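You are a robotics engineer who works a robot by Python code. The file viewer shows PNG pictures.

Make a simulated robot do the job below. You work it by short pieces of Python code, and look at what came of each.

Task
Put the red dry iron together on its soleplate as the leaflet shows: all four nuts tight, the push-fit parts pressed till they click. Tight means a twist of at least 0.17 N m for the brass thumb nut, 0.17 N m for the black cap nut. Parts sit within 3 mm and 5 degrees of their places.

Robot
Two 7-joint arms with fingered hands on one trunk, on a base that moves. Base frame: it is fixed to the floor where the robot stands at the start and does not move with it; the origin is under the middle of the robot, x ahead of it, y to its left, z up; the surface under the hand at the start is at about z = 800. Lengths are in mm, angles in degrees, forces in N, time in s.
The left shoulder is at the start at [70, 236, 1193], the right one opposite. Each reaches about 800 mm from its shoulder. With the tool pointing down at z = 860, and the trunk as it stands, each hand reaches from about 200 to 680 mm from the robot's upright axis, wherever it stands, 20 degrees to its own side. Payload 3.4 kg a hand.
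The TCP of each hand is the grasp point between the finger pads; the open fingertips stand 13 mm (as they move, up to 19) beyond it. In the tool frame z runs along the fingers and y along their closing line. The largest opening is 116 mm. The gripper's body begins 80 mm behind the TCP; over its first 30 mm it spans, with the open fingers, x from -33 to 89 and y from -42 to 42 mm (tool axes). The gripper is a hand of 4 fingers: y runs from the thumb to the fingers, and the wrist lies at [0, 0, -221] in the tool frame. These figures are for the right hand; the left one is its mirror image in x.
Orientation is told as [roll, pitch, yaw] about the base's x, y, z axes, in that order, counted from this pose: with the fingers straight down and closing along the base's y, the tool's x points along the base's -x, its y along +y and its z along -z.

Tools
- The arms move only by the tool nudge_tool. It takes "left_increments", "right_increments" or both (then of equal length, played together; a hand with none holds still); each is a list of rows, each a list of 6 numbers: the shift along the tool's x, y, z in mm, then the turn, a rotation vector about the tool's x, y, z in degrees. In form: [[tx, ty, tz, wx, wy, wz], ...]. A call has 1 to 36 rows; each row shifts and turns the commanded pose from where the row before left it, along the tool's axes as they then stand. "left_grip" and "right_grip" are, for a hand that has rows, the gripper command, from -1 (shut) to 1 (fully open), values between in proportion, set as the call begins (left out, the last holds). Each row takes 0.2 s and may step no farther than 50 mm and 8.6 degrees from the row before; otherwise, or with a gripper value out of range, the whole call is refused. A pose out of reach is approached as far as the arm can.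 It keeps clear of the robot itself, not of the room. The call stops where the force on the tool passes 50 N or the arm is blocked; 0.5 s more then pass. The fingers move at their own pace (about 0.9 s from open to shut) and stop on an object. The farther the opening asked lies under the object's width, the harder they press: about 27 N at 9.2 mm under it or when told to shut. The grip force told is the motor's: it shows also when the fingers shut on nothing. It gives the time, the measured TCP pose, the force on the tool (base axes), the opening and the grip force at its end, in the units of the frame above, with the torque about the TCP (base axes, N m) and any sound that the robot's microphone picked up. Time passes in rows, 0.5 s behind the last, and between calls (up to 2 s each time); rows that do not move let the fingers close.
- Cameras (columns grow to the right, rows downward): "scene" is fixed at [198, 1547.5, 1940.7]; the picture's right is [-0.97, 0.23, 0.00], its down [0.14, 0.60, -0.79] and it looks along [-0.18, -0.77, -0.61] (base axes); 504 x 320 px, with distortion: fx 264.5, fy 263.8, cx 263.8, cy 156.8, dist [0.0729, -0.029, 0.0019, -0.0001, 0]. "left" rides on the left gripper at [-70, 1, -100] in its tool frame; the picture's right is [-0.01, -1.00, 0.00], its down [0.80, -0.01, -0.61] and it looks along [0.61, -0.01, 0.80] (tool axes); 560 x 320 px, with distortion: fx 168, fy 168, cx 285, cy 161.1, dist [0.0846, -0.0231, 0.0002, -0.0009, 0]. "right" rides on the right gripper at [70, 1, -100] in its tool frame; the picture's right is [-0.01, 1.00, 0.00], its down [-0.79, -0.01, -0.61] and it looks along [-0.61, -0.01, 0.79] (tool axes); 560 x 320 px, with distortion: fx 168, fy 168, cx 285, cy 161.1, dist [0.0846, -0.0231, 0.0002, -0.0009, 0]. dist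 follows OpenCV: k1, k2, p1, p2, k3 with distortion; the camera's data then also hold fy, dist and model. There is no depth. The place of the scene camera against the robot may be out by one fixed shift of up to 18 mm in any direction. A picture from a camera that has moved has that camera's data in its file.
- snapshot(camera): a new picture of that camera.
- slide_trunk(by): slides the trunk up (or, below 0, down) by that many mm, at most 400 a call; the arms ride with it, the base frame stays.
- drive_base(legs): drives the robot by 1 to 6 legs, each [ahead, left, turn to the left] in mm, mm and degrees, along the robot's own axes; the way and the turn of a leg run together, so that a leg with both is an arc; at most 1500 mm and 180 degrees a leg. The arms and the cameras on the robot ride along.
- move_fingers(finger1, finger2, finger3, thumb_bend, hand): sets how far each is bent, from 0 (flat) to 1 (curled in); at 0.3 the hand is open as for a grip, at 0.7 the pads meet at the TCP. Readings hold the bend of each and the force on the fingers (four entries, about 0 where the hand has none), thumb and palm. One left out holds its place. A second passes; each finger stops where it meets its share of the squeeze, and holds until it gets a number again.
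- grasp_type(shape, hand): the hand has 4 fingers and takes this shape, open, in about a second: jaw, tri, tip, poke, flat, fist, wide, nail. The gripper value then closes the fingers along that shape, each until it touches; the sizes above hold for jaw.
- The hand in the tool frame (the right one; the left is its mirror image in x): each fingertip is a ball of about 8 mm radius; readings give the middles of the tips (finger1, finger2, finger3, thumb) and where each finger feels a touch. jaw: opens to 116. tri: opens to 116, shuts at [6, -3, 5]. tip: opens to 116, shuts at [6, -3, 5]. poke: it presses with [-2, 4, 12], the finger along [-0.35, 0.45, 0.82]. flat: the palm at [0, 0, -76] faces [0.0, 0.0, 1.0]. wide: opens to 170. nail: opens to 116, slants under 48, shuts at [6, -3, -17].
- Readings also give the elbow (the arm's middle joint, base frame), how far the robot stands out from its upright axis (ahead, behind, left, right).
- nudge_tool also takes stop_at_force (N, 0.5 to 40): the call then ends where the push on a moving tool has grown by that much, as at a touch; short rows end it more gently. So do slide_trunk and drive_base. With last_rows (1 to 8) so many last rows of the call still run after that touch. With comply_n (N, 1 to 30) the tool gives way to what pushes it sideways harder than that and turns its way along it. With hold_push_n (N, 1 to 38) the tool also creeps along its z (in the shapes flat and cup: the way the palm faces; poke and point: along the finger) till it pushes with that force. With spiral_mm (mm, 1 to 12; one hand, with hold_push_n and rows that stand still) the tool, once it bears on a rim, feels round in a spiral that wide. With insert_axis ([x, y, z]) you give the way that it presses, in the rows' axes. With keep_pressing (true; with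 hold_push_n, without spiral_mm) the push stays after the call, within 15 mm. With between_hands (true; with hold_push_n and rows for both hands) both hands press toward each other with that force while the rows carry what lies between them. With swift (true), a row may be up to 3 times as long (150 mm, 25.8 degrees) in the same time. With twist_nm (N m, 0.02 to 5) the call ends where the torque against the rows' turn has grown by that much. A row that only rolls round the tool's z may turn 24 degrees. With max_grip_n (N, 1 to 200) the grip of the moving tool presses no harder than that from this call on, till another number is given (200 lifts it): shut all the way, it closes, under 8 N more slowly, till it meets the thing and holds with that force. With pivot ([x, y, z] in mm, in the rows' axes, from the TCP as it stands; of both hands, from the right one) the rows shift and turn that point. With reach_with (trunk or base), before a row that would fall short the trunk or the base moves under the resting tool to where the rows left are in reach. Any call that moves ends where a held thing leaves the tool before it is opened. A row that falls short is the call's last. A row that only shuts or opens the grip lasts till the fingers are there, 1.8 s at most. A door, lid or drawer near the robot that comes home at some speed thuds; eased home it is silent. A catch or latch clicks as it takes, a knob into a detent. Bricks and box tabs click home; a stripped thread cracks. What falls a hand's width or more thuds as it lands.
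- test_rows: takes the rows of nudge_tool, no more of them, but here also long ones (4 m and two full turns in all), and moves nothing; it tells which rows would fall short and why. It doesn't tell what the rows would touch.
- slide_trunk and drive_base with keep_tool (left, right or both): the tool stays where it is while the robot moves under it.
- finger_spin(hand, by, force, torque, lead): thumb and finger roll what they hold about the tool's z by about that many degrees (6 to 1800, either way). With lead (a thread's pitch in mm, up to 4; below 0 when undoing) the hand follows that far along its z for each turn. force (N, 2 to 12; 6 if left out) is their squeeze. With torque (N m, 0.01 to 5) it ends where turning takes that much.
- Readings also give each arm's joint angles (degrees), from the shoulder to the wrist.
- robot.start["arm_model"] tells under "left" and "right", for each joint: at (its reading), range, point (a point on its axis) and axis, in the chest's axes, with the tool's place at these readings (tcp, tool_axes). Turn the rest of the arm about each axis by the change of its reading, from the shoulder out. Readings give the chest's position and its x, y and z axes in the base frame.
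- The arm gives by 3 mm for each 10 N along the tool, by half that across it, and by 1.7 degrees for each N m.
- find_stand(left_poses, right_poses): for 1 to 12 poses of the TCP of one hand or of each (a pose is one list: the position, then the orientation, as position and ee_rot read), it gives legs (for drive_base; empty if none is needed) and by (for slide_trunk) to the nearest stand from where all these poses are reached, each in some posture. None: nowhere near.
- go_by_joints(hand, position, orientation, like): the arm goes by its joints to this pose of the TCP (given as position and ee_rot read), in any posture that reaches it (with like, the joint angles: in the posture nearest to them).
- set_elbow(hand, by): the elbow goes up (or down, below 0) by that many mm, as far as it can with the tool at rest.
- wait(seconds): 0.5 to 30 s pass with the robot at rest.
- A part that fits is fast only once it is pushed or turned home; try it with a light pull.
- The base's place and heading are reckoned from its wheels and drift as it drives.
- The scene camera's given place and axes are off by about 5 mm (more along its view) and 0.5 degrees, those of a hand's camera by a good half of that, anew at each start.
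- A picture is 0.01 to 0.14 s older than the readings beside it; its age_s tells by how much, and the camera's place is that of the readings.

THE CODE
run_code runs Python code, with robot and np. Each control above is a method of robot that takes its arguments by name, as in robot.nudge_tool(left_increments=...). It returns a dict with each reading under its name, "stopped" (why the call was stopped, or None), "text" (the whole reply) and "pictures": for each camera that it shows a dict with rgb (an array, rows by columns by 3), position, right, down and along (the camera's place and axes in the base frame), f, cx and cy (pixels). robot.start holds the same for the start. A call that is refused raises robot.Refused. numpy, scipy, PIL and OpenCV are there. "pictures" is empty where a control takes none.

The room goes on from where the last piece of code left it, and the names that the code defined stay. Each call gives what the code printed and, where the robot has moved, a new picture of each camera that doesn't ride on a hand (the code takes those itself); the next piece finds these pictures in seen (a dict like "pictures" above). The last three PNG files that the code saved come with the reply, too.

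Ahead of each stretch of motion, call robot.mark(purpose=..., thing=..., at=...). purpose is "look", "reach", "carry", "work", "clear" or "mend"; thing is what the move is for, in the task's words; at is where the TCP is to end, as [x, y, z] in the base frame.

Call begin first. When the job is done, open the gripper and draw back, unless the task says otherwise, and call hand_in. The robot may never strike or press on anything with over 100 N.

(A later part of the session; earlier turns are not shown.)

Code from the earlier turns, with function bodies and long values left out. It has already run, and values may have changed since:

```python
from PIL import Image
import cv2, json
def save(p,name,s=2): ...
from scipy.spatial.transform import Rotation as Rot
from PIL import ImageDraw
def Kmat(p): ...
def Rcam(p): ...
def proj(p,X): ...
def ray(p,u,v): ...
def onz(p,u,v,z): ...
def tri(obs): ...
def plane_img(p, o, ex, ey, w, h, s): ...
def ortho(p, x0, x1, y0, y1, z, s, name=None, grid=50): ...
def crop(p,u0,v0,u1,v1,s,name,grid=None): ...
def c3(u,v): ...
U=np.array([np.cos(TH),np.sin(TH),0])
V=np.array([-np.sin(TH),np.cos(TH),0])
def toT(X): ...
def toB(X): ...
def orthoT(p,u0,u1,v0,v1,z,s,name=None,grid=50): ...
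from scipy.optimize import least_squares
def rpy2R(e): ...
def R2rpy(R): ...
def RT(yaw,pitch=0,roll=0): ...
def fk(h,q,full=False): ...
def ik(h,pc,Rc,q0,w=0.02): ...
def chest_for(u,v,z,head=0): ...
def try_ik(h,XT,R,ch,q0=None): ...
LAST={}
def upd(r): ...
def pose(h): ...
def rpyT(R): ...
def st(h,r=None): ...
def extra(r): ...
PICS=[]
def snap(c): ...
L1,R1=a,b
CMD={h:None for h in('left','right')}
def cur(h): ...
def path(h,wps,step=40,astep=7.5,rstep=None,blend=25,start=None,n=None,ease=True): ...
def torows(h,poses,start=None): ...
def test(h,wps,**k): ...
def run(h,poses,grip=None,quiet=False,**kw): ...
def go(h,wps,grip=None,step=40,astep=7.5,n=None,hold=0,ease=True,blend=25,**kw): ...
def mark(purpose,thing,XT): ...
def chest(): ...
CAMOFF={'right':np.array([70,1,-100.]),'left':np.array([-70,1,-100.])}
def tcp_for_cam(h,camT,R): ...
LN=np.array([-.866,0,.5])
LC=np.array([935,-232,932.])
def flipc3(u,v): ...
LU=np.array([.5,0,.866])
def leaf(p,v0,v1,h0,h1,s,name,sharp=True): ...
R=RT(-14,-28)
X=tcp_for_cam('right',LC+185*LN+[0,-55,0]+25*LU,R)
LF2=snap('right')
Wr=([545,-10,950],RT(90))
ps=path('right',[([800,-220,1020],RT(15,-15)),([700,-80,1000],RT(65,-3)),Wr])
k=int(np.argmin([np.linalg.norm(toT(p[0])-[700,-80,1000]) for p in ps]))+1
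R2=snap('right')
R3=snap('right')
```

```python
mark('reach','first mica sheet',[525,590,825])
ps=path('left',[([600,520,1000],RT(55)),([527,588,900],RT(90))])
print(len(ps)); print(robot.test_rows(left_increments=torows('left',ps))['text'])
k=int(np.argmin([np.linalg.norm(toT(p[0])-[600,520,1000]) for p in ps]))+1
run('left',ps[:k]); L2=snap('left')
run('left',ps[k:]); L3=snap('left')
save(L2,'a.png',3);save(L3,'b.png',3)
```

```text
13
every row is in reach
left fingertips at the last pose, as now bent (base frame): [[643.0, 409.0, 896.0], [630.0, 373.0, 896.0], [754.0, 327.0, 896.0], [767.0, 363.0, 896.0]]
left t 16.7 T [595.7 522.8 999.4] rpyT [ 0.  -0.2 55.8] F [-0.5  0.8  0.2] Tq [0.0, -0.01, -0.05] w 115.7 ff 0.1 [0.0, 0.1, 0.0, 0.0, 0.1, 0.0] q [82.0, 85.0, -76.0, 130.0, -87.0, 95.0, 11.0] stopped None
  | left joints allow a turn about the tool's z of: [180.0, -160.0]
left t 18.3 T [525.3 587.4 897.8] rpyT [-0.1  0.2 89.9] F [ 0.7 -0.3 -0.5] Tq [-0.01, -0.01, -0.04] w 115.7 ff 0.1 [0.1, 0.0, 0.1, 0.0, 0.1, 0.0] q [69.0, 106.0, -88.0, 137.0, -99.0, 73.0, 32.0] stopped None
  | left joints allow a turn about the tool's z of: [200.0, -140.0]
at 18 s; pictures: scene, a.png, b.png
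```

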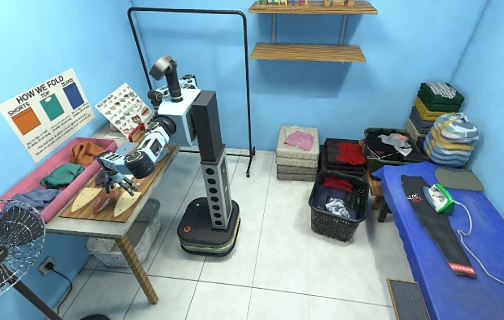

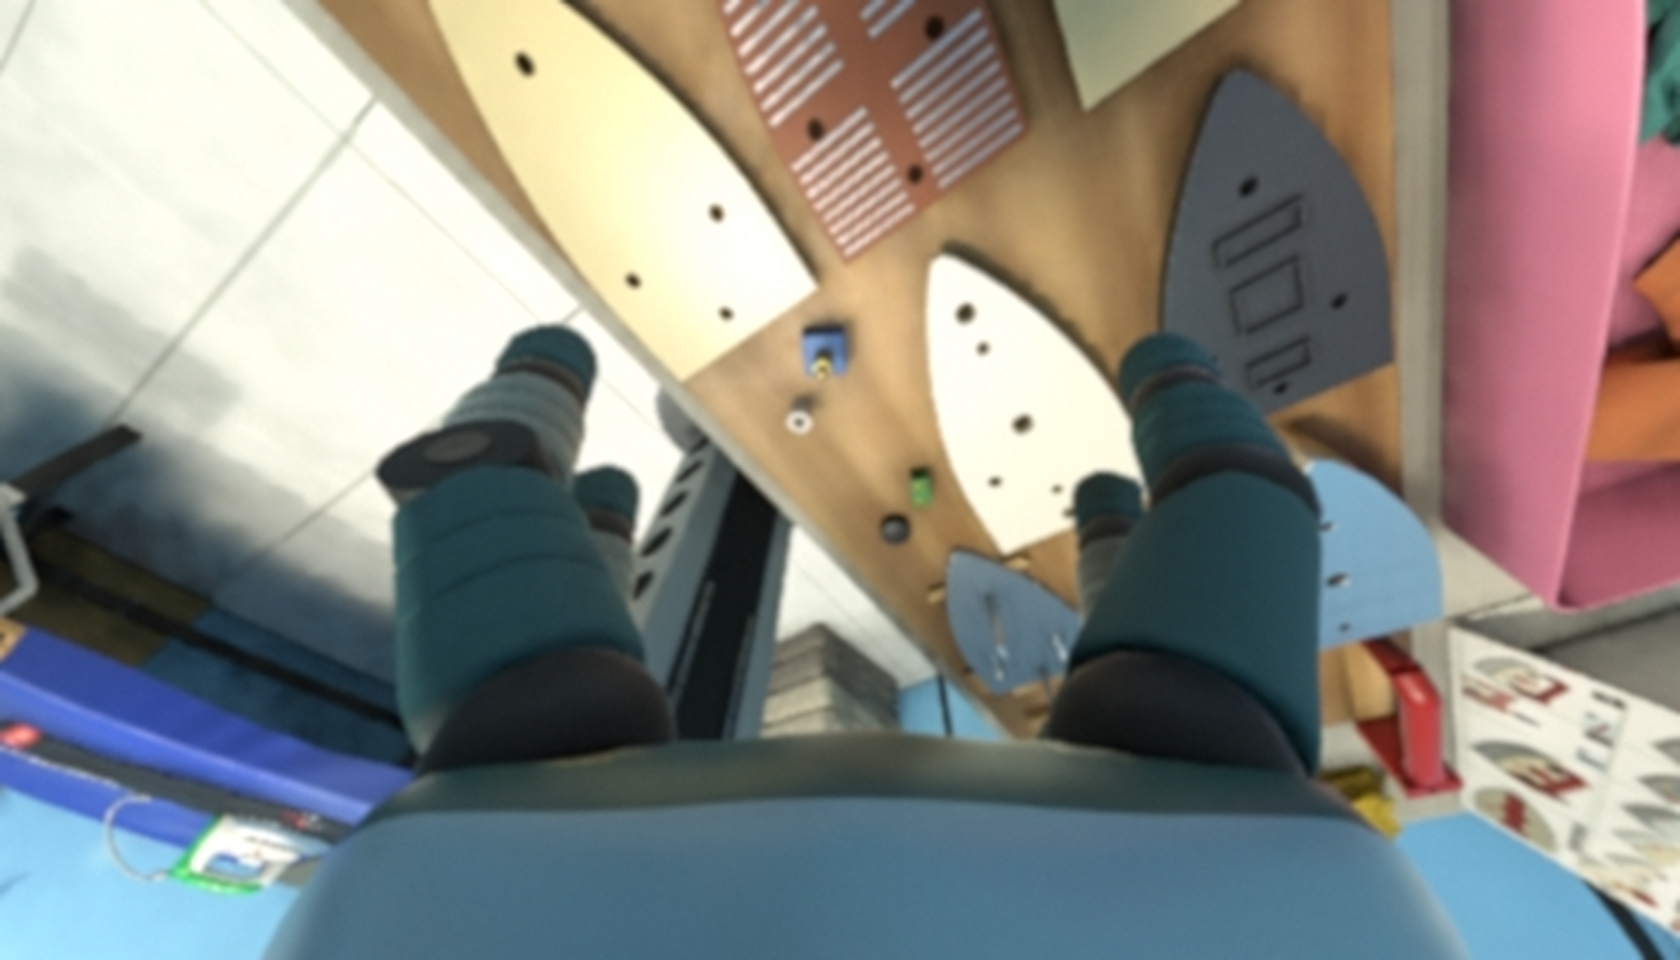

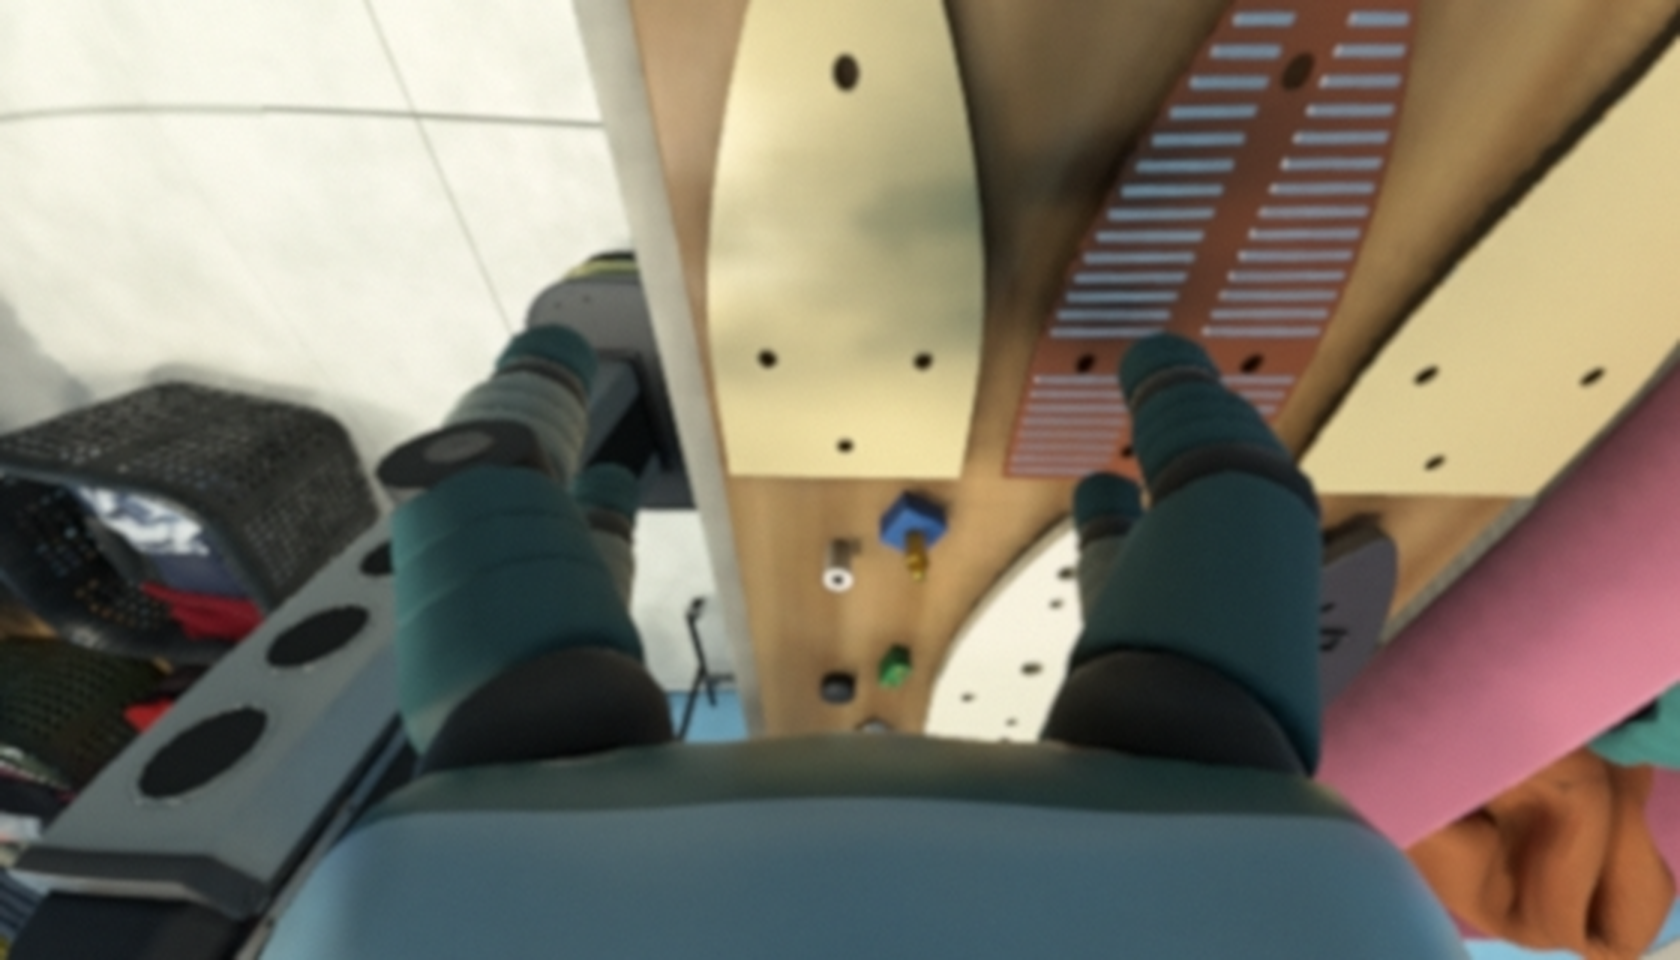

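```python
from scipy import ndimage as ndi
def blob(p,u,v,rad=6,dark=True,ch=None,s=4):
    a=p['rgb'].astype(np.float32); g=a.mean(2) if ch is None else a@np.array(ch,np.float32)
    for it in range(2):
        n=int(rad*s); uu,vv=np.meshgrid(u+np.arange(-n,n+1)/s,v+np.arange(-n,n+1)/s)
        w=cv2.remap(g,uu.astype(np.float32),vv.astype(np.float32),cv2.INTER_CUBIC,borderMode=cv2.BORDER_REPLICATE)
        if not dark: w=-w
        rr=np.hypot(uu-u,vv-v); ring=(rr>rad*0.8)&(rr<=rad)
        bg=np.median(w[ring]); inner=np.where(rr<rad*0.6,w,1e9); i0=np.unravel_index(np.argmin(inner),w.shape); mn=w[i0]
        d=np.clip((bg-w)/(bg-mn+1e-6),0,1); d[rr>rad]=0
        lab,_=ndi.label(d>0.3); m=lab==lab[i0]
        wt=np.clip(d-0.3,0,0.4)*m
        u=(uu*wt).sum()/wt.sum(); v=(vv*wt).sum()/wt.sum()
    return float(u),float(v)
OBS=[]  # (pic id, name, u, v, weight)
def add(p,d,rad=6,raw=False,w=1,x3=True,**k):
    for n,uv in d.items():
        u,v=c3(*uv[:2]) if x3 else uv[:2]
        if not raw: u,v=blob(p,u,v,uv[2] if len(uv)>2 else rad,**k)
        OBS[:]=[o for o in OBS if not(o[0]==p['id'] and o[1]==n)]
        OBS.append((p['id'],n,u,v,w))
add(L1,dict(m2F=(517,84),m2R=(721,94),m2A=(668,152),m2B=(643,22),pF=(858,102),pR=(1058,103),pA=(984,163),pB=(1004,35),eF=(580,298,3.5),eR=(740,303,3.5),eA=(696,340,3),eB=(681,260,3),m1F=(624,432,4),m1R=(757,434,4),m1A=(720,460,4),m1B=(710,405,4),tHF=(830,318,5),tF=(860,319,4),tC=(936,320),tR=(1015,321,4),tHR=(1048,320,5),tL=(971,360,5),cF=(1256,102),cR=(1476,102),cC=(1365,100,8),nut1=(1508,172,3.5)))
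add(L2,dict(m1F=(525,64,7),m1R=(726,314),m1A=(632,280),m1B=(716,213),eR=(915,174,5),eA=(815,130,5),eB=(935,28,6),pF=(1248,187),pB=(1339,301),tHF=(965,313),tF=(982,348,5),tC=(1022,424),tR=(1057,489,4),tL=(994,482,5),spL=(798,421,3)))
add(L3,dict(m1F=(846,72,9),m1R=(845,445),m1A=(767,358),m1B=(923,360),eF=(1297,70,9),eA=(1085,363,5),eB=(1252,363,5),m2A=(1426,375,7),m2B=(1592,377,7),m2R=(1435,462),tF=(1056,604,4),tC=(1032,668),tL=(967,697,4),tR=(1011,722,4),spL=(838,579,3)))
add(R1,dict(tHF=(1622,112,7),tF=(1577,109,5),tC=(1453,108,9),tR=(1319,111),tHR=(1262,113,8),tL=(1427,17,7),cF=(1049,390),cR=(852,391),cC=(952,390),pF=(1413,369,4),pA=(1298,324,5),m2A=(1643,318),m2R=(1541,364),m2B=(1567,406),nut1=(737,317,4),spR=(534,152,4)))
add(R2,dict(nut1=(909,446,3.5),nut2=(1139,203,6),spR=(1001,275,3.5),cR=(901,558,5),cF=(954,645,4),cC=(930,604,5),tHR=(1119,632,3.5),tR=(1122,647,3),tC=(1131,679,4)))
add(R3,dict(nut1=(486,403,5),nut2=(778,213,7),spR=(597,213,5),tHR=(751,705,3.5),tR=(754,722,3.5),tC=(762,758,4),tL=(796,739,4),tHF=(771,800,3)))
CAL={'left':np.zeros(6),'right':np.zeros(6)}
def adj(p,c=None,dp=None):
    c=CAL[p['cam']] if c is None else c
    Rc=Rcam(p).T; q=dict(p); pos=p['position']+Rc@c[:3]; Rn=Rc@Rot.from_rotvec(np.radians(c[3:6])).as_matrix()
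    if dp is not None: pos=pos+dp[:3]; Rn=Rot.from_rotvec(np.radians(dp[3:])).as_matrix()@Rn
    q['position']=pos;q['right'],q['down'],q['along']=Rn.T; return q
PT={};DP={}
def BA(sp=0.4,sr=0.1,verbose=True,minviews=2):
    names=sorted({o[1] for o in OBS if sum(x[1]==o[1] for x in OBS)>=minviews}); ids=sorted({o[0] for o in OBS})
    ob=[o for o in OBS if o[1] in names]
    X0=np.array([tri([(adj(PICS[o[0]]),o[2],o[3]) for o in ob if o[1]==n])[0] for n in names])
    idx={i:(np.array([names.index(o[1]) for o in ob if o[0]==i],int),np.array([o[2:5] for o in ob if o[0]==i]).reshape(-1,3)) for i in ids}
    def f(x):
        c={'left':x[:6],'right':x[6:12]}; dp=x[12:12+6*len(ids)].reshape(-1,6); X=x[12+6*len(ids):].reshape(-1,3); res=[]
        for k,i in enumerate(ids):
            j,m=idx[i]
            if len(j)==0: continue
            p=adj(PICS[i],c[PICS[i]['cam']],dp[k]); res.append(((proj(p,X[j])-m[:,:2])*m[:,2:]).ravel()/0.25)
        res.append((x[:12].reshape(2,6)/[2.5,2.5,2.5,.35,.35,.35]).ravel()); res.append((dp/[sp,sp,sp,sr,sr,sr]).ravel())
        return np.concatenate(res)
    s=least_squares(f,np.r_[CAL['left'],CAL['right'],np.zeros(6*len(ids)),X0.ravel()],loss='soft_l1',f_scale=2)
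    x=s.x; CAL['left']=x[:6];CAL['right']=x[6:12]; X=x[12+6*len(ids):].reshape(-1,3)
    for k,i in enumerate(ids): DP[i]=x[12+6*k:18+6*k]
    for n,xx in zip(names,X): PT[n]=toT(xx)
    sd=np.sqrt(np.diag(np.linalg.inv(s.jac.T@s.jac)))
    print('CAL L',np.round(x[:6],2).tolist(),'sd',np.round(sd[:6],2).tolist());print('CAL R',np.round(x[6:12],2).tolist(),'sd',np.round(sd[6:12],2).tolist())
    if verbose:
        for i in ids: print(i,PICS[i]['cam'],np.round(DP[i],2).tolist())
        for n in names:
            e=[np.linalg.norm(proj(adj(PICS[o[0]],dp=DP[o[0]]),toB(PT[n]))-o[2:4]) for o in ob if o[1]==n]
            print(n,PT[n],np.round(e,1))
BA()
```

```text
CAL L [0.5, 4.2, -0.07, -0.01, -0.02, -0.03] sd [1.09, 1.53, 1.76, 0.14, 0.15, 0.11]
CAL R [0.23, 0.46, 3.28, 0.04, -0.15, -0.09] sd [0.72, 1.38, 1.75, 0.11, 0.11, 0.13]
0 left [-0.28, -0.11, -0.18, -0.02, 0.08, 0.01]
1 right [0.16, -0.06, -0.05, -0.03, -0.07, 0.02]
4 right [-0.12, -0.03, -0.03, -0.04, 0.04, -0.03]
5 right [0.05, -0.03, 0.03, -0.01, -0.0, 0.01]
6 left [0.1, 0.64, 0.46, 0.05, -0.0, -0.02]
7 left [0.08, -0.29, -0.17, 0.03, -0.0, 0.02]
cC [755.3 171.6 852.9] [0.  0.1 0.1]
cF [755.9 230.1 853.2] [0.1 0.2 0.3]
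cR [754.7 111.2 853.4] [0.  0.  0.1]
eA [610.3 577.6 825.6] [0.3 0.2 0.1]
eB [668.3 576.8 825.8] [0.3 0.2 0.1]
eF [640.1 656.8 826. ] [0. 0.]
eR [638.7 539.2 825.5] [0. 0.]
m1A [493.5 578.7 824.5] [0. 0. 0.]
m1B [551.2 578.1 824.2] [0.1 0.1 0. ]
m1F [523.2 658.1 824.2] [0.1 0.  0. ]
m1R [521.9 540.5 824.4] [0. 0. 0.]
m2A [731.3 571.2 824.7] [0. 0. 0.]
m2B [789.2 570.6 824.8] [0.1 0.1 0.1]
m2R [759.9 532.9 824.6] [0. 0. 0.]
nut1 [718.1  41.4 827.5] [0.1 0.1 0.1 0.1]
nut2 [572.6 -39.7 827.2] [0.1 0.1]
pA [728.2 370.9 832. ] [0. 0.]
pB [786.2 370.2 831.1] [0. 0.]
pF [758.  450.8 831.6] [0.1 0.1 0.1]
spL [518.  469.6 835. ] [0.1 0. ]
spR [637.7 -40.  835.3] [0.1 0.1 0.1]
tC [629.4 390.  830.3] [0.1 0.2 0.1 0.  0.2 0. ]
tF [630.  448.1 830.5] [0.1 0.1 0.1 0.1]
tHF [630.2 471.2 830.4] [0.1 0.2 0.1 0.2]
tHR [628.5 304.5 830.3] [0.  0.  0.1 0.1]
tL [597.  358.2 830.2] [0.1 0.1 0.2 0.1 0.2]
tR [628.8 329.8 830.3] [0.2 0.1 0.  0.  0.1 0.1]
at 18 s; pictures: none, as the robot has not moved
```

```python
def A(p): return adj(p,dp=DP.get(p['id']))
def draw(p,box,s,name,curves=(),pts=(),grid=10,sharp=False):
    im=crop(p,*box,s,None,grid)
    d=ImageDraw.Draw(im,'RGBA')
    for c in curves:
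        uv=(proj(p,toB(np.array(c)))-box[:2])*s
        uv=uv[~np.isnan(uv).any(1)]
        if len(uv)>1: d.line([tuple(x) for x in uv],fill=(255,0,255,200),width=1)
    for X in pts:
        x,y=(proj(p,toB(X))-box[:2])*s
        if not np.isnan(x): d.line([(x-5,y),(x+5,y)],fill=(255,0,0,255)); d.line([(x,y-5),(x,y+5)],fill=(255,0,0,255))
    if name: im.save(name)
    return im
def circ(c,r,n=40):
    t=np.linspace(0,2*np.pi,n); return np.array(c,float)+np.c_[r*np.cos(t),r*np.sin(t),0*t]
def ball(p,cT,r=8):
    d=np.array(cT)-toT(p['position']); D=np.linalg.norm(d); d/=D; e1=np.cross(d,[0.3,0.5,0.1]);e1/=np.linalg.norm(e1);e2=np.cross(d,e1)
    t=np.linspace(0,2*np.pi,40); rr=r*D/np.sqrt(D*D-r*r)
    return np.array(cT)+rr*(np.cos(t)[:,None]*e1+np.sin(t)[:,None]*e2)
def tips(h,ps=None):
    p,R=ps or pose(h); return toT(p+np.array(LAST[h+'_fingertips'])@R.T)
p=adj(L3)
draw(p,(140,90,430,200),5.5,'a.png',[ball(p,t) for t in tips('left')])
p=adj(R3)
draw(p,(60,100,520,200),3.5,'b.png',[ball(p,t) for t in tips('right')])
# board height by photo-consistency
def gray(p,u0,u1,v0,v1,z,s=1.5):
    g=plane_img(p,toB([u1,v1,z]),-V,-U,v1-v0,u1-u0,s).astype(np.float32).mean(2); return g
def hp(g,a=1,b=8): return cv2.GaussianBlur(g,(0,0),a)-cv2.GaussianBlur(g,(0,0),b)
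for nm,(pa,pb,box) in dict(a=(R1,R3,(640,690,-20,110)),b=(R2,R3,(600,690,50,160)),c=(R1,R3,(600,760,-130,-65))).items():
    sc=[]
    zs=np.arange(804,824,1.)
    for z in zs:
        x,y=hp(gray(A(pa),*box,z)),hp(gray(A(pb),*box,z)); sc.append((x*y).sum()/np.sqrt((x*x).sum()*(y*y).sum()))
    print(nm,zs[np.argmax(sc)],np.round(sc,2).tolist())
orthoT(A(L3),450,720,500,720,824.4,5,'c.png',10)
```

```text
a 813.0 [0.5, 0.5400000214576721, 0.5799999833106995, 0.6299999952316284, 0.6899999976158142, 0.7400000095367432, 0.7900000214576721, 0.8299999833106995, 0.8500000238418579, 0.8600000143051147, 0.8600000143051147, 0.8399999737739563, 0.8199999928474426, 0.800000011920929, 0.7799999713897705, 0.7699999809265137, 0.75, 0.7200000286102295, 0.6899999976158142, 0.6399999856948853]
b 816.0 [0.3400000035762787, 0.38999998569488525, 0.44999998807907104, 0.5099999904632568, 0.5600000023841858, 0.6100000143051147, 0.6600000262260437, 0.7099999785423279, 0.75, 0.7900000214576721, 0.8100000023841858, 0.8299999833106995, 0.8299999833106995, 0.8199999928474426, 0.7900000214576721, 0.75, 0.699999988079071, 0.6399999856948853, 0.5699999928474426, 0.5]
c 819.0 [0.019999999552965164, 0.029999999329447746, 0.029999999329447746, 0.029999999329447746, 0.029999999329447746, 0.029999999329447746, 0.029999999329447746, 0.029999999329447746, 0.029999999329447746, 0.029999999329447746, 0.029999999329447746, 0.03999999910593033, 0.03999999910593033, 0.03999999910593033, 0.03999999910593033, 0.03999999910593033, 0.03999999910593033, 0.03999999910593033, 0.03999999910593033, 0.03999999910593033]
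at 18 s; pictures: a.png, b.png, c.png
```

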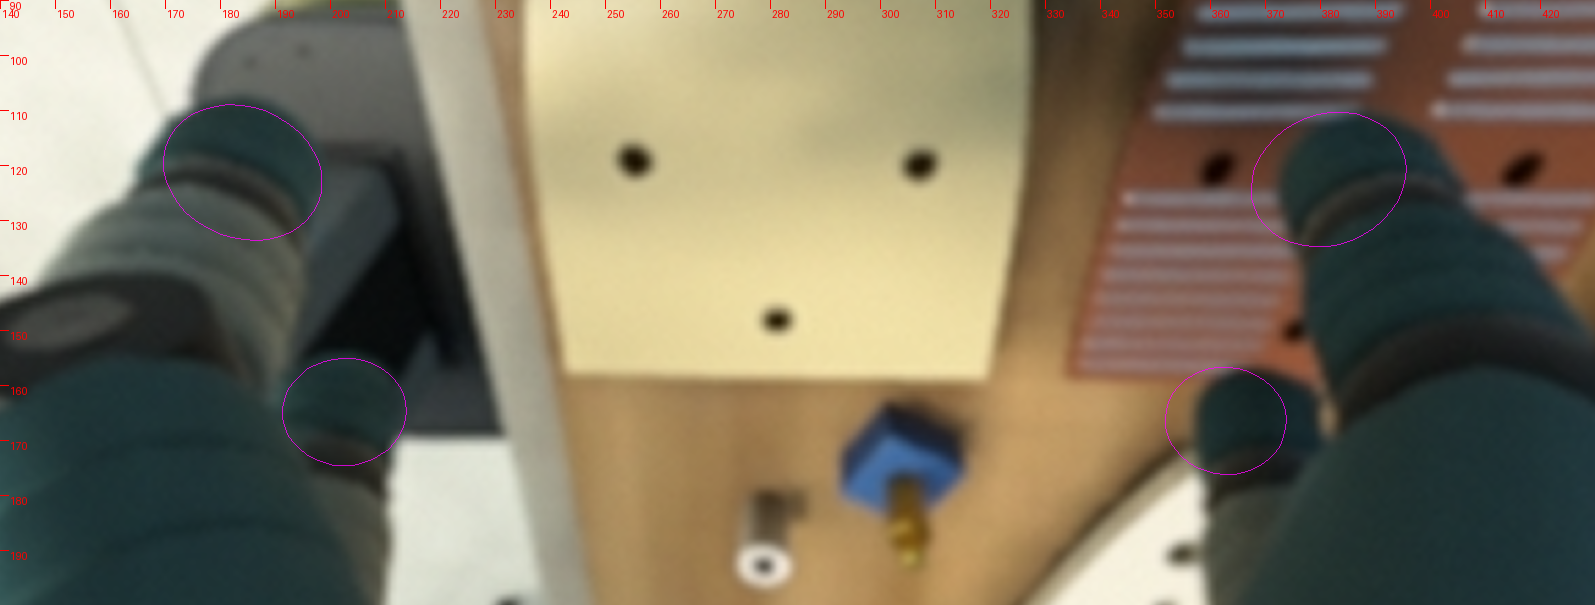

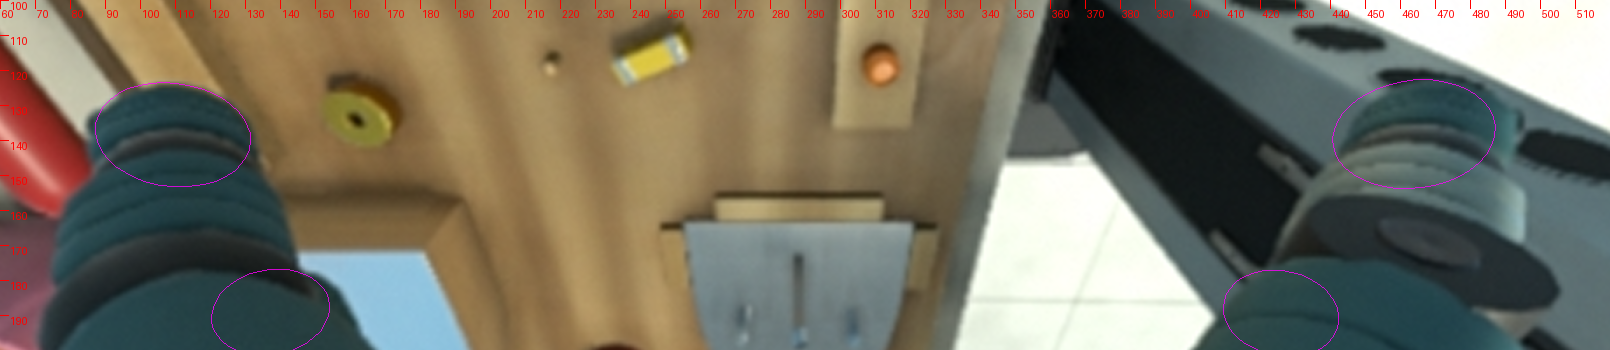

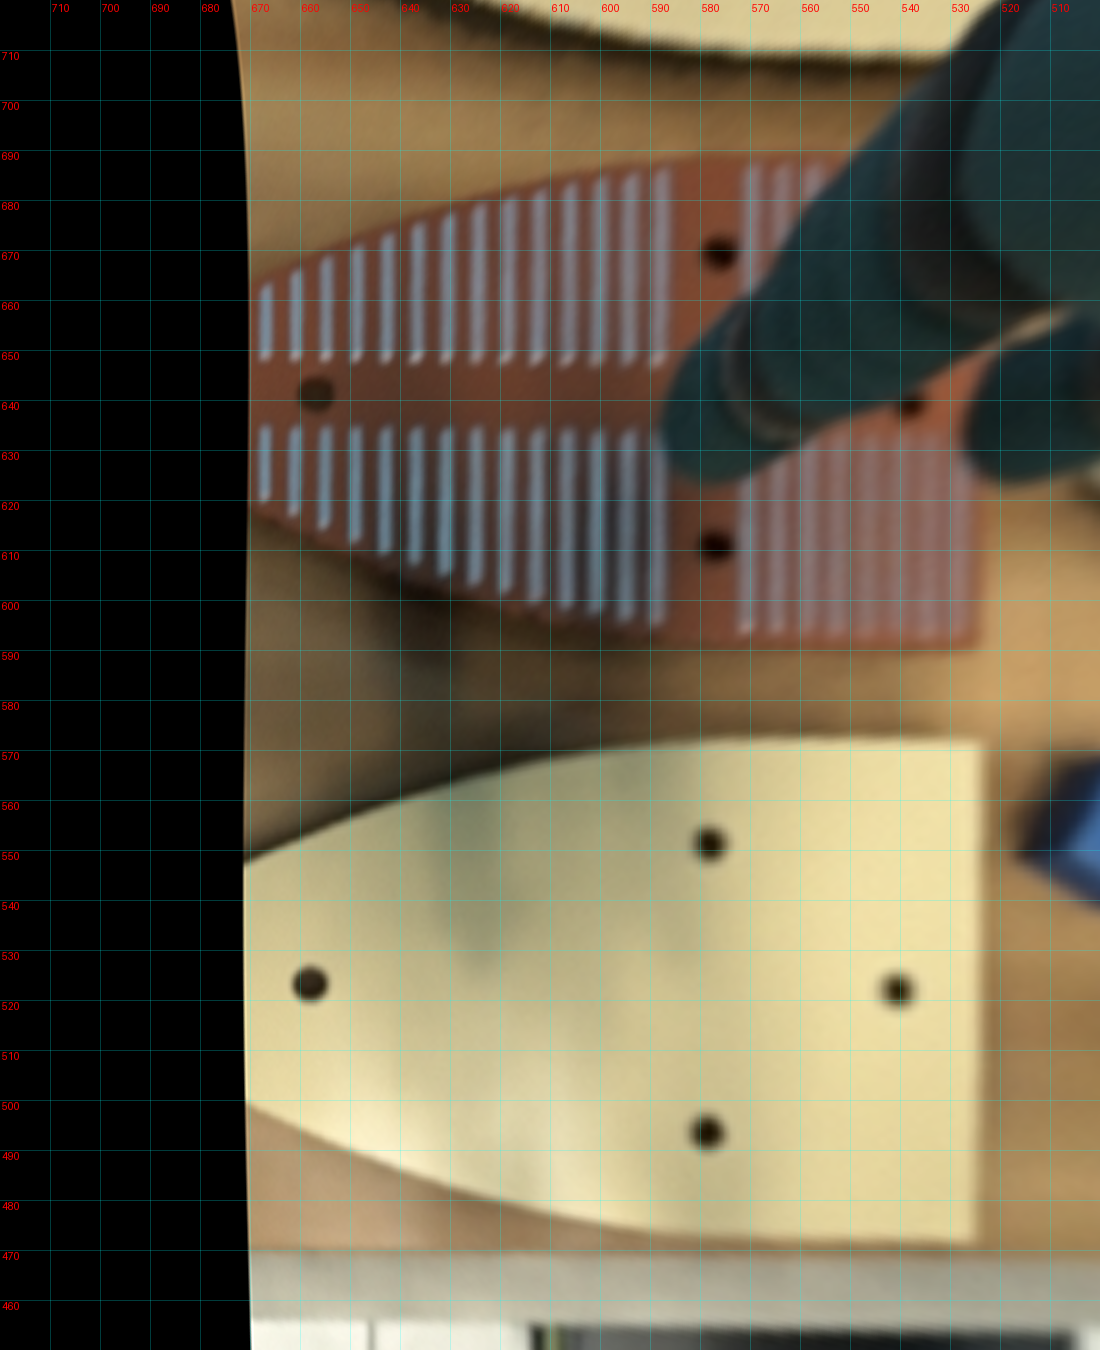

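```python
for p in PICS:
    t,R=p['tcp']; print(p['id'],p['cam'],np.round(R.T@(p['position']-t),2).tolist(),np.round(Rcam(p)@R,4).tolist())
for i in range(3):
    r=robot.snapshot(camera='left'); print(r['pictures']['left']['position'],[k for k in r.keys()])
print(LAST['left_position'],LAST['left_fingertips'])
```

```text
0 left [-71.61, 3.11, -101.36] [[-0.0068, -1.0, -0.0005], [0.7945, -0.0051, -0.6073], [0.6073, -0.0044, 0.7945]]
1 right [70.34, -0.29, -99.15] [[-0.0108, 0.9999, -0.0006], [-0.7946, -0.009, -0.6071], [-0.6071, -0.006, 0.7946]]
2 right [72.03, 0.01, -99.85] [[-0.0087, 1.0, -0.0013], [-0.7929, -0.0078, -0.6093], [-0.6093, -0.0043, 0.7928]]
3 right [71.3, -0.04, -98.63] [[-0.0097, 0.9999, 0.0017], [-0.7952, -0.0068, -0.6064], [-0.6063, -0.0073, 0.7952]]
4 right [70.48, 2.4, -98.83] [[-0.0096, 0.9999, 0.001], [-0.7936, -0.0071, -0.6083], [-0.6083, -0.0067, 0.7936]]
5 right [69.69, 2.01, -99.71] [[-0.0075, 0.9999, -0.0011], [-0.7956, -0.0066, -0.6058], [-0.6058, -0.0038, 0.7956]]
6 left [-71.31, 0.6, -98.65] [[-0.0086, -1.0, 0.0003], [0.7931, -0.0071, -0.6091], [0.609, -0.0049, 0.7932]]
7 left [-72.59, -0.24, -101.45] [[-0.0069, -1.0, 0.002], [0.7933, -0.0066, -0.6088], [0.6088, -0.0026, 0.7933]]
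[722.7 435.8 999. ] ['stopped', 'text', 'taken', 'pictures']
[722.7 435.8 999. ] ['stopped', 'text', 'taken', 'pictures']
[722.7 435.8 999. ] ['stopped', 'text', 'taken', 'pictures']
[697.1, 367.5, 897.8] [[-18.9, 66.7, 4.5], [19.1, 66.1, 5.2], [19.2, -64.9, 4.7], [-19.1, -66.0, 4.7]]
at 18 s; pictures: none, as the robot has not moved
```

```python
BA(sp=2,sr=0.2,verbose=False)
for i in sorted(DP):
    p=PICS[i]; t,R=p['tcp']; off=R.T@(p['position']-t)-CAMOFF[p['cam']]
    print(i,p['cam'],'BA corr (T)',np.round(toT(DP[i][:3]),2).tolist(),np.round(DP[i][3:],2).tolist(),' reading-minus-cam',np.round(-toT(R@off),2).tolist())
print({k:PT[k] for k in('m1F','m1R','m1A','m1B','tC')})
```

```text
CAL L [0.09, 2.49, -0.74, -0.07, -0.04, -0.01] sd [1.73, 2.03, 2.02, 0.19, 0.19, 0.2]
CAL R [-0.06, -0.12, 2.63, 0.04, -0.11, -0.01] sd [1.55, 1.81, 2.08, 0.17, 0.19, 0.21]
0 left BA corr (T) [-0.98, -0.45, 0.41] [0.05, 0.04, -0.0]  reading-minus-cam [-1.62, -2.12, -1.35]
1 right BA corr (T) [0.96, -0.07, -0.6] [-0.07, -0.07, 0.03]  reading-minus-cam [0.34, 1.29, 0.84]
4 right BA corr (T) [0.06, -0.26, -0.37] [-0.09, 0.04, -0.05]  reading-minus-cam [1.44, -0.21, 1.19]
5 right BA corr (T) [-0.19, 0.13, -0.29] [0.0, 0.05, 0.01]  reading-minus-cam [1.01, -0.31, 0.3]
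6 left BA corr (T) [-0.66, 1.17, 0.92] [-0.08, -0.01, -0.01]  reading-minus-cam [-1.07, -0.87, 1.34]
7 left BA corr (T) [0.78, -0.47, -0.06] [0.09, 0.02, 0.01]  reading-minus-cam [-1.24, -2.59, -1.45]
{'m1F': array([523.3, 659.6, 823.5]), 'm1R': array([521.9, 541.8, 823.7]), 'm1A': array([493.5, 580.1, 823.8]), 'm1B': array([551.3, 579.4, 823.5]), 'tC': array([629.6, 390.5, 829.3])}
at 18 s; pictures: none, as the robot has not moved
```

```python
BA(sp=0.6,sr=0.1,verbose=False)
CAMAX={}
for h in('left','right'):
    M=np.mean([Rcam(p)@p['tcp'][1] for p in PICS if p['cam']==h],0); u_,_,vt=np.linalg.svd(M); CAMAX[h]=u_@vt
def tcp_of(p):
    q=adj(p,np.zeros(6),DP.get(p['id'])); R=Rcam(q).T@CAMAX[p['cam']]
    u_,_,vt=np.linalg.svd(R); R=u_@vt
    return q['position']-R@CAMOFF[p['cam']],R
def anchor(p):
    h=p['cam']; t,R=tcp_of(p); old=CMD[h]; CMD[h]=(t,R)
    print('anchor',h,toT(t),np.round(rpyT(R),2).tolist(),'| vs cmd',None if old is None else toT(t-old[0]),'| vs reading',toT(t-pose(h)[0]))
DIA={n:7 for n in PT}; DIA.update(tC=12,cC=12,tHF=9.5,tHR=9.5,tL=8,nut1=5,nut2=5,spL=6,spR=6)
STATIC=set(PT)
def autoobs(p,names=None,tol=3.0,pts=None):
    q=A(p); out={}; g=p['rgb'].astype(float).mean(2); pts=pts or PT
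    for n in (names or STATIC):
        X=toB(pts[n]); uv=proj(q,X)
        if np.isnan(uv).any() or not(8<uv[0]<552 and 8<uv[1]<300): continue
        c=proj(q,toB(circ(pts[n],DIA.get(n,7)/2))); rp=np.linalg.norm(c-uv,axis=1)
        if rp.min()<0.9: continue
        rad=max(3.5,rp.max()*1.35+2)
        if n[:2] in('sp','nu'): rad=max(3,rp.max()*1.6+0.5)
        try: u,v=blob(p,*uv,rad)
        except Exception: continue
        if not np.isfinite(u+v) or np.hypot(u-uv[0],v-uv[1])>tol: continue
        t=np.linspace(0,6.28,16); ring=ndi.map_coordinates(g,[v+rad*.9*np.sin(t),u+rad*.9*np.cos(t)],order=1,mode='nearest'); c0=ndi.map_coordinates(g,[[v],[u]],order=1)[0]
        if np.percentile(ring,15)-c0<18 or ring.std()>0.45*(ring.mean()-c0): continue
        out[n]=(u,v)
    return out
def reloc(p,names=None,extra_obs=None,keep=True):
    ob=autoobs(p,names,4.0)
    if extra_obs: ob.update(extra_obs)
    if not ob: print('no features'); return
    ns=list(ob); X=toB(np.array([PT[n] for n in ns])); m=np.array([ob[n] for n in ns])
    f=lambda d: np.r_[((proj(adj(p,dp=d),X)-m)/0.3).ravel(),d/[.7,.7,.7,.1,.1,.1]]
    s=least_squares(f,np.zeros(6),loss='cauchy',f_scale=2); DP[p['id']]=s.x
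    e=np.linalg.norm(proj(A(p),X)-m,axis=1)
    print('reloc',p['id'],toT(s.x[:3]),np.round(s.x[3:],2).tolist(),{n:round(float(x),1) for n,x in zip(ns,e)})
    if keep: add(p,{n:ob[n] for n,x in zip(ns,e) if x<0.9},raw=True,x3=False)
def G(w): return w/58-1
def plate_frame(F,Rr):
    d=np.array(F)-Rr; d[2]=0; d/=np.linalg.norm(d); return d,np.degrees(np.arctan2(-d[0],d[1]))
anchor(L3)
d,yw=plate_frame(PT['m1F'],PT['m1R']); g1=PT['m1R']+d*67; print(g1,yw)
go('left',[([g1[0],g1[1],848],RT(90+yw))],grip=G(102),step=20)
L4=snap('left'); reloc(L4); anchor(L4); print(LAST['left_fingertips'])
save(L4,'a.png',3)
```

```text
CAL L [0.48, 3.91, -0.21, -0.05, -0.02, -0.03] sd [1.17, 1.6, 1.78, 0.15, 0.15, 0.12]
CAL R [0.23, 0.41, 3.3, 0.04, -0.14, -0.07] sd [0.84, 1.43, 1.78, 0.11, 0.12, 0.13]
anchor left [526.6 589.7 899. ] [-0.01, 0.2, 89.88] | vs cmd [-0.4  1.7 -1. ] | vs reading [1.3 2.3 1.2]
[522.7 607.7 824.4] -0.6645922196398282
left t 19.8 T [522.4 608.8 848. ] rpyT [-0.1 -0.1 89.5] F [0.  0.4 0.3] Tq [0.0, 0.04, 0.01] w 102.0 ff 0.0 [0.1, 0.1, 0.1, 0.1, 0.1, 0.0] q [64.0, 104.0, -93.0, 131.0, -105.0, 64.0, 30.0] stopped None
  | left joints allow a turn about the tool's z of: [200.0, -140.0]
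reloc 8 [-0.7  0.5 -0.9] [-0.0, 0.01, 0.03] {'m1F': 0.2, 'm2R': 0.1, 'm2A': 0.1, 'm1R': 0.1, 'eF': 0.2, 'm1B': 0.2, 'spL': 0.1, 'm1A': 0.1}
anchor left [524.1 608.2 848.6] [0.06, -0.18, 89.41] | vs cmd [1.4 0.6 0.6] | vs reading [ 1.8 -0.5  0.6]
[[-19.5, 59.1, 4.7], [20.3, 59.3, 5.8], [19.4, -58.5, 4.8], [-19.9, -58.4, 4.1]]
at 20 s; pictures: scene, a.png
```

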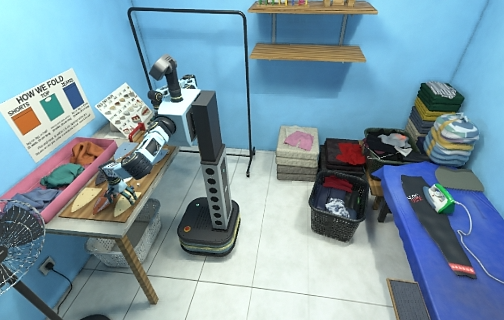

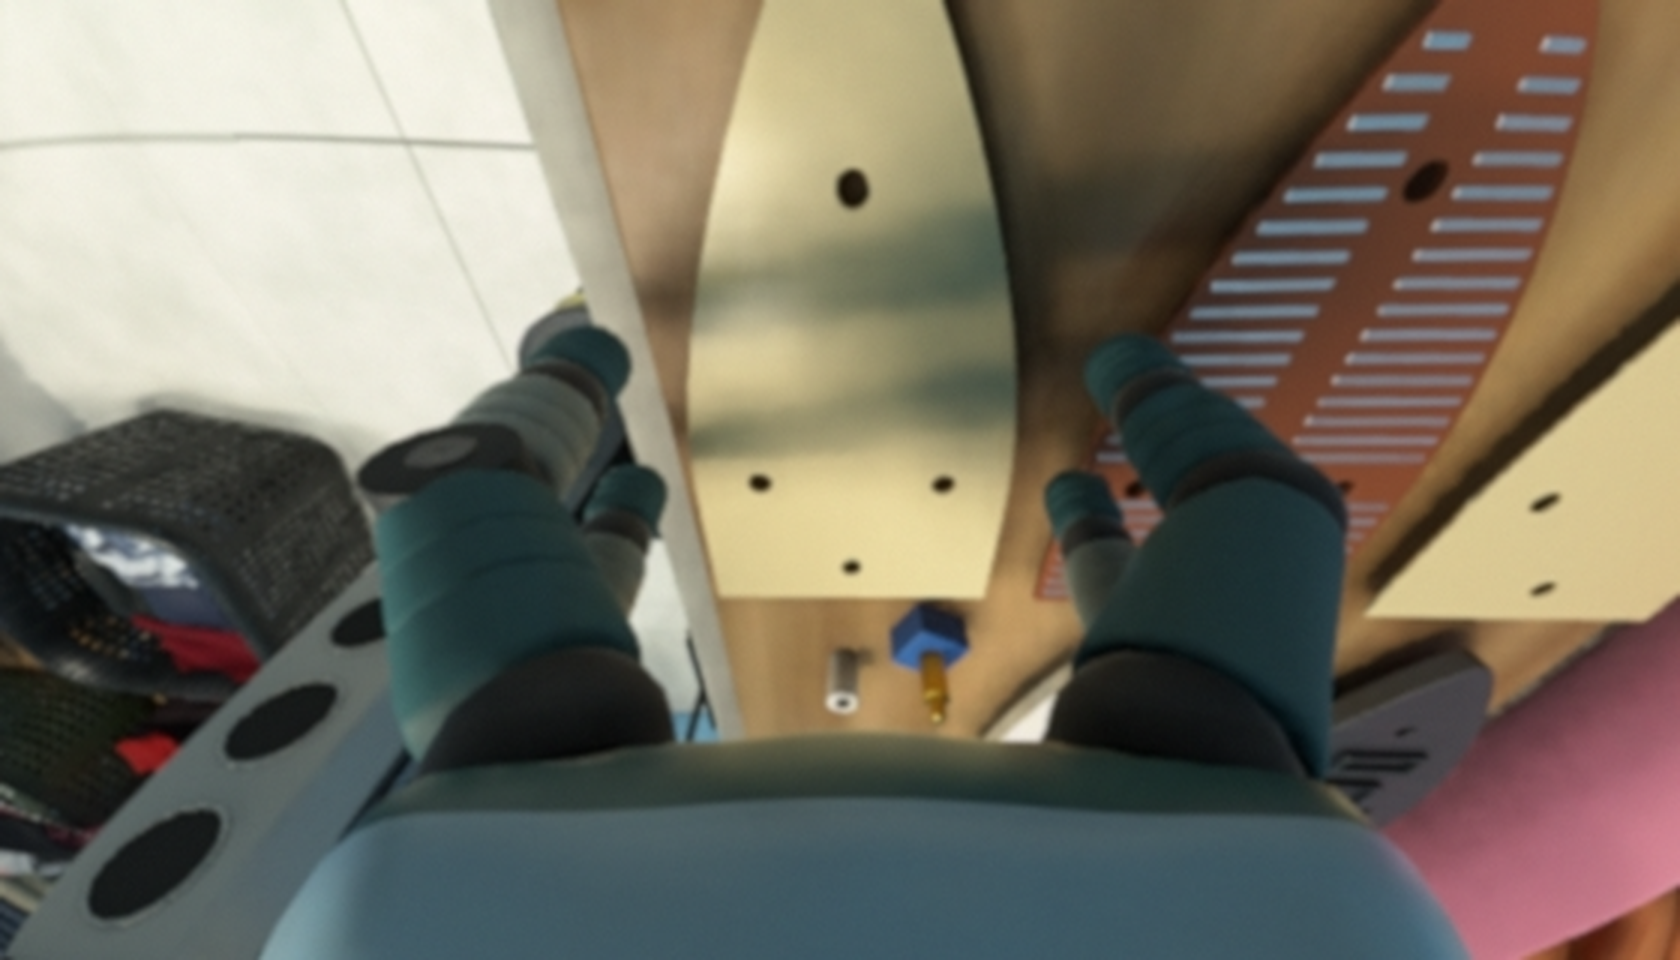

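```python
go('left',[([522.2,607.7,834],RT(90+yw),7),([522.2,607.7,825],RT(90+yw),2)],stop_at_force=2.5,ease=False,blend=0)
L5=snap('left'); reloc(L5); anchor(L5); print(LAST['left_fingertips'])
save(L5,'a.png',3)
```

```text
left t 21.9 T [520.4 606.8 825.3] rpyT [-0.1 -0.1 89.5] F [-0.5 -0.2  0. ] Tq [-0.0, 0.01, 0.04] w 101.5 ff 0.1 [0.0, 0.0, 0.0, 0.0, 0.0, 0.0] q [62.0, 102.0, -96.0, 129.0, -108.0, 61.0, 32.0] stopped None
  | left joints allow a turn about the tool's z of: [200.0, -140.0]
reloc 9 [ 0.6 -0.2 -1.3] [0.05, 0.11, -0.03] {'eB': 0.0, 'm1F': 0.3, 'm2R': 0.1, 'm2A': 0.1, 'm1R': 0.0, 'eF': 0.1, 'm1B': 0.1, 'm1A': 0.4}
anchor left [522.  607.4 825.5] [-0.05, -0.22, 89.45] | vs cmd [-0.2 -0.3  0.5] | vs reading [1.6 0.7 0.2]
[[-19.5, 59.1, 4.7], [20.3, 59.3, 5.8], [19.4, -58.5, 4.8], [-19.9, -58.4, 4.1]]
at 22 s; pictures: scene, a.png
```

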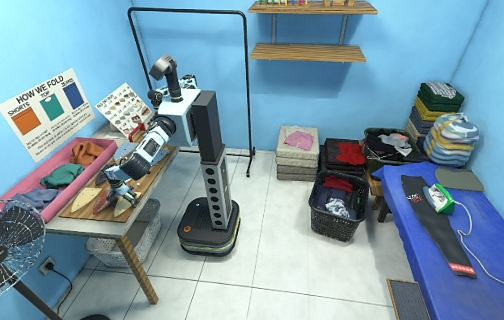

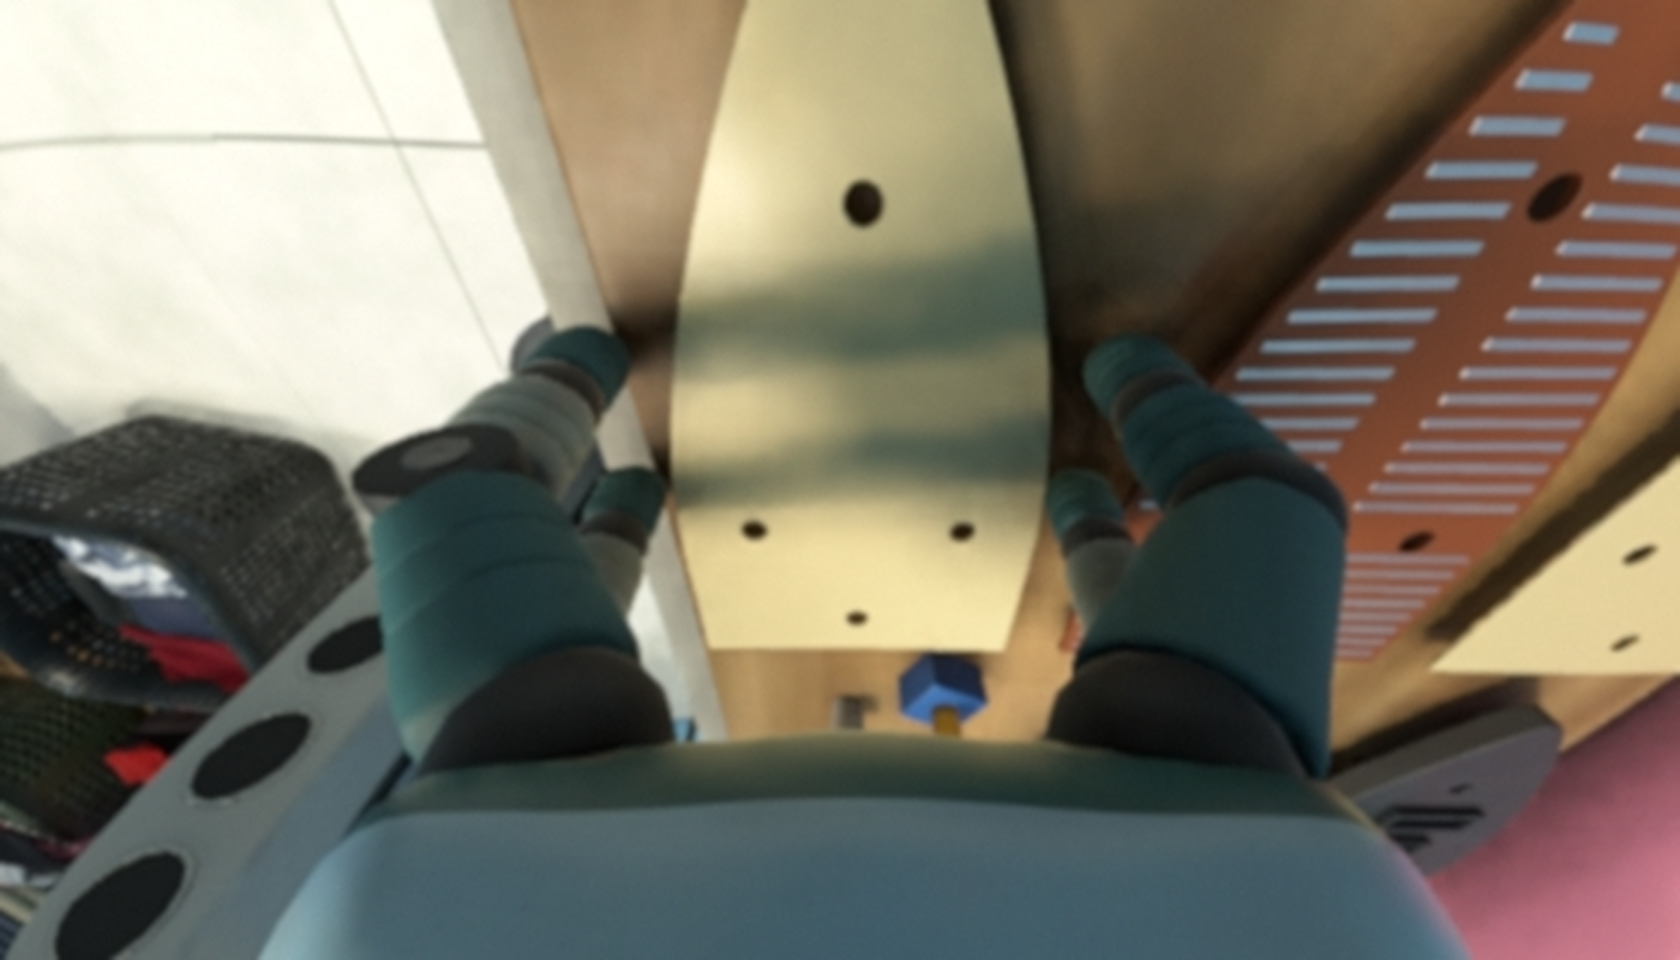

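```python
go('left',[([522.5,607.6,827],RT(90+yw))],grip=-1,max_grip_n=16,hold=3)
print(LAST['left_fingertips'])
for n in ('m1F','m1R','m1A','m1B'): STATIC.discard(n)
if LAST['left_grip_width']>80:
    mark('carry','first mica sheet',[540,195,835])
    go('left',[([522.5,607.6,845],RT(90+yw),10),([525,600,885],RT(90+yw),25)])
    print(LAST['left_fingertips'])
L6=snap('left'); reloc(L6); anchor(L6)
save(L6,'a.png',3)
```

```text
left t 23.4 T [521.4 607.4 827.8] rpyT [ 0.   0.5 89.4] F [-0.2 -0.5 -0.3] Tq [0.01, 0.01, -0.02] w 79.4 ff 16.4 [13.1, 14.4, 13.4, 0.0, 13.7, 0.0] q [62.0, 102.0, -95.0, 129.0, -107.0, 61.0, 31.0] stopped None
  | left joints allow a turn about the tool's z of: [200.0, -140.0]
[[-18.7, 46.7, 5.1], [19.0, 54.5, 5.4], [18.9, -53.1, 5.3], [-18.9, -44.4, 4.0]]
reloc 10 [ 0.1 -0.3 -0.8] [0.05, 0.05, -0.03] {'eB': 0.1, 'm2R': 0.1, 'm2A': 0.1, 'eF': 0.1}
anchor left [522.1 607.7 827.4] [-0.04, 0.33, 89.45] | vs cmd [-0.4  0.1  0.4] | vs reading [ 0.8  0.2 -0.4]
at 23 s; pictures: scene, a.png
```

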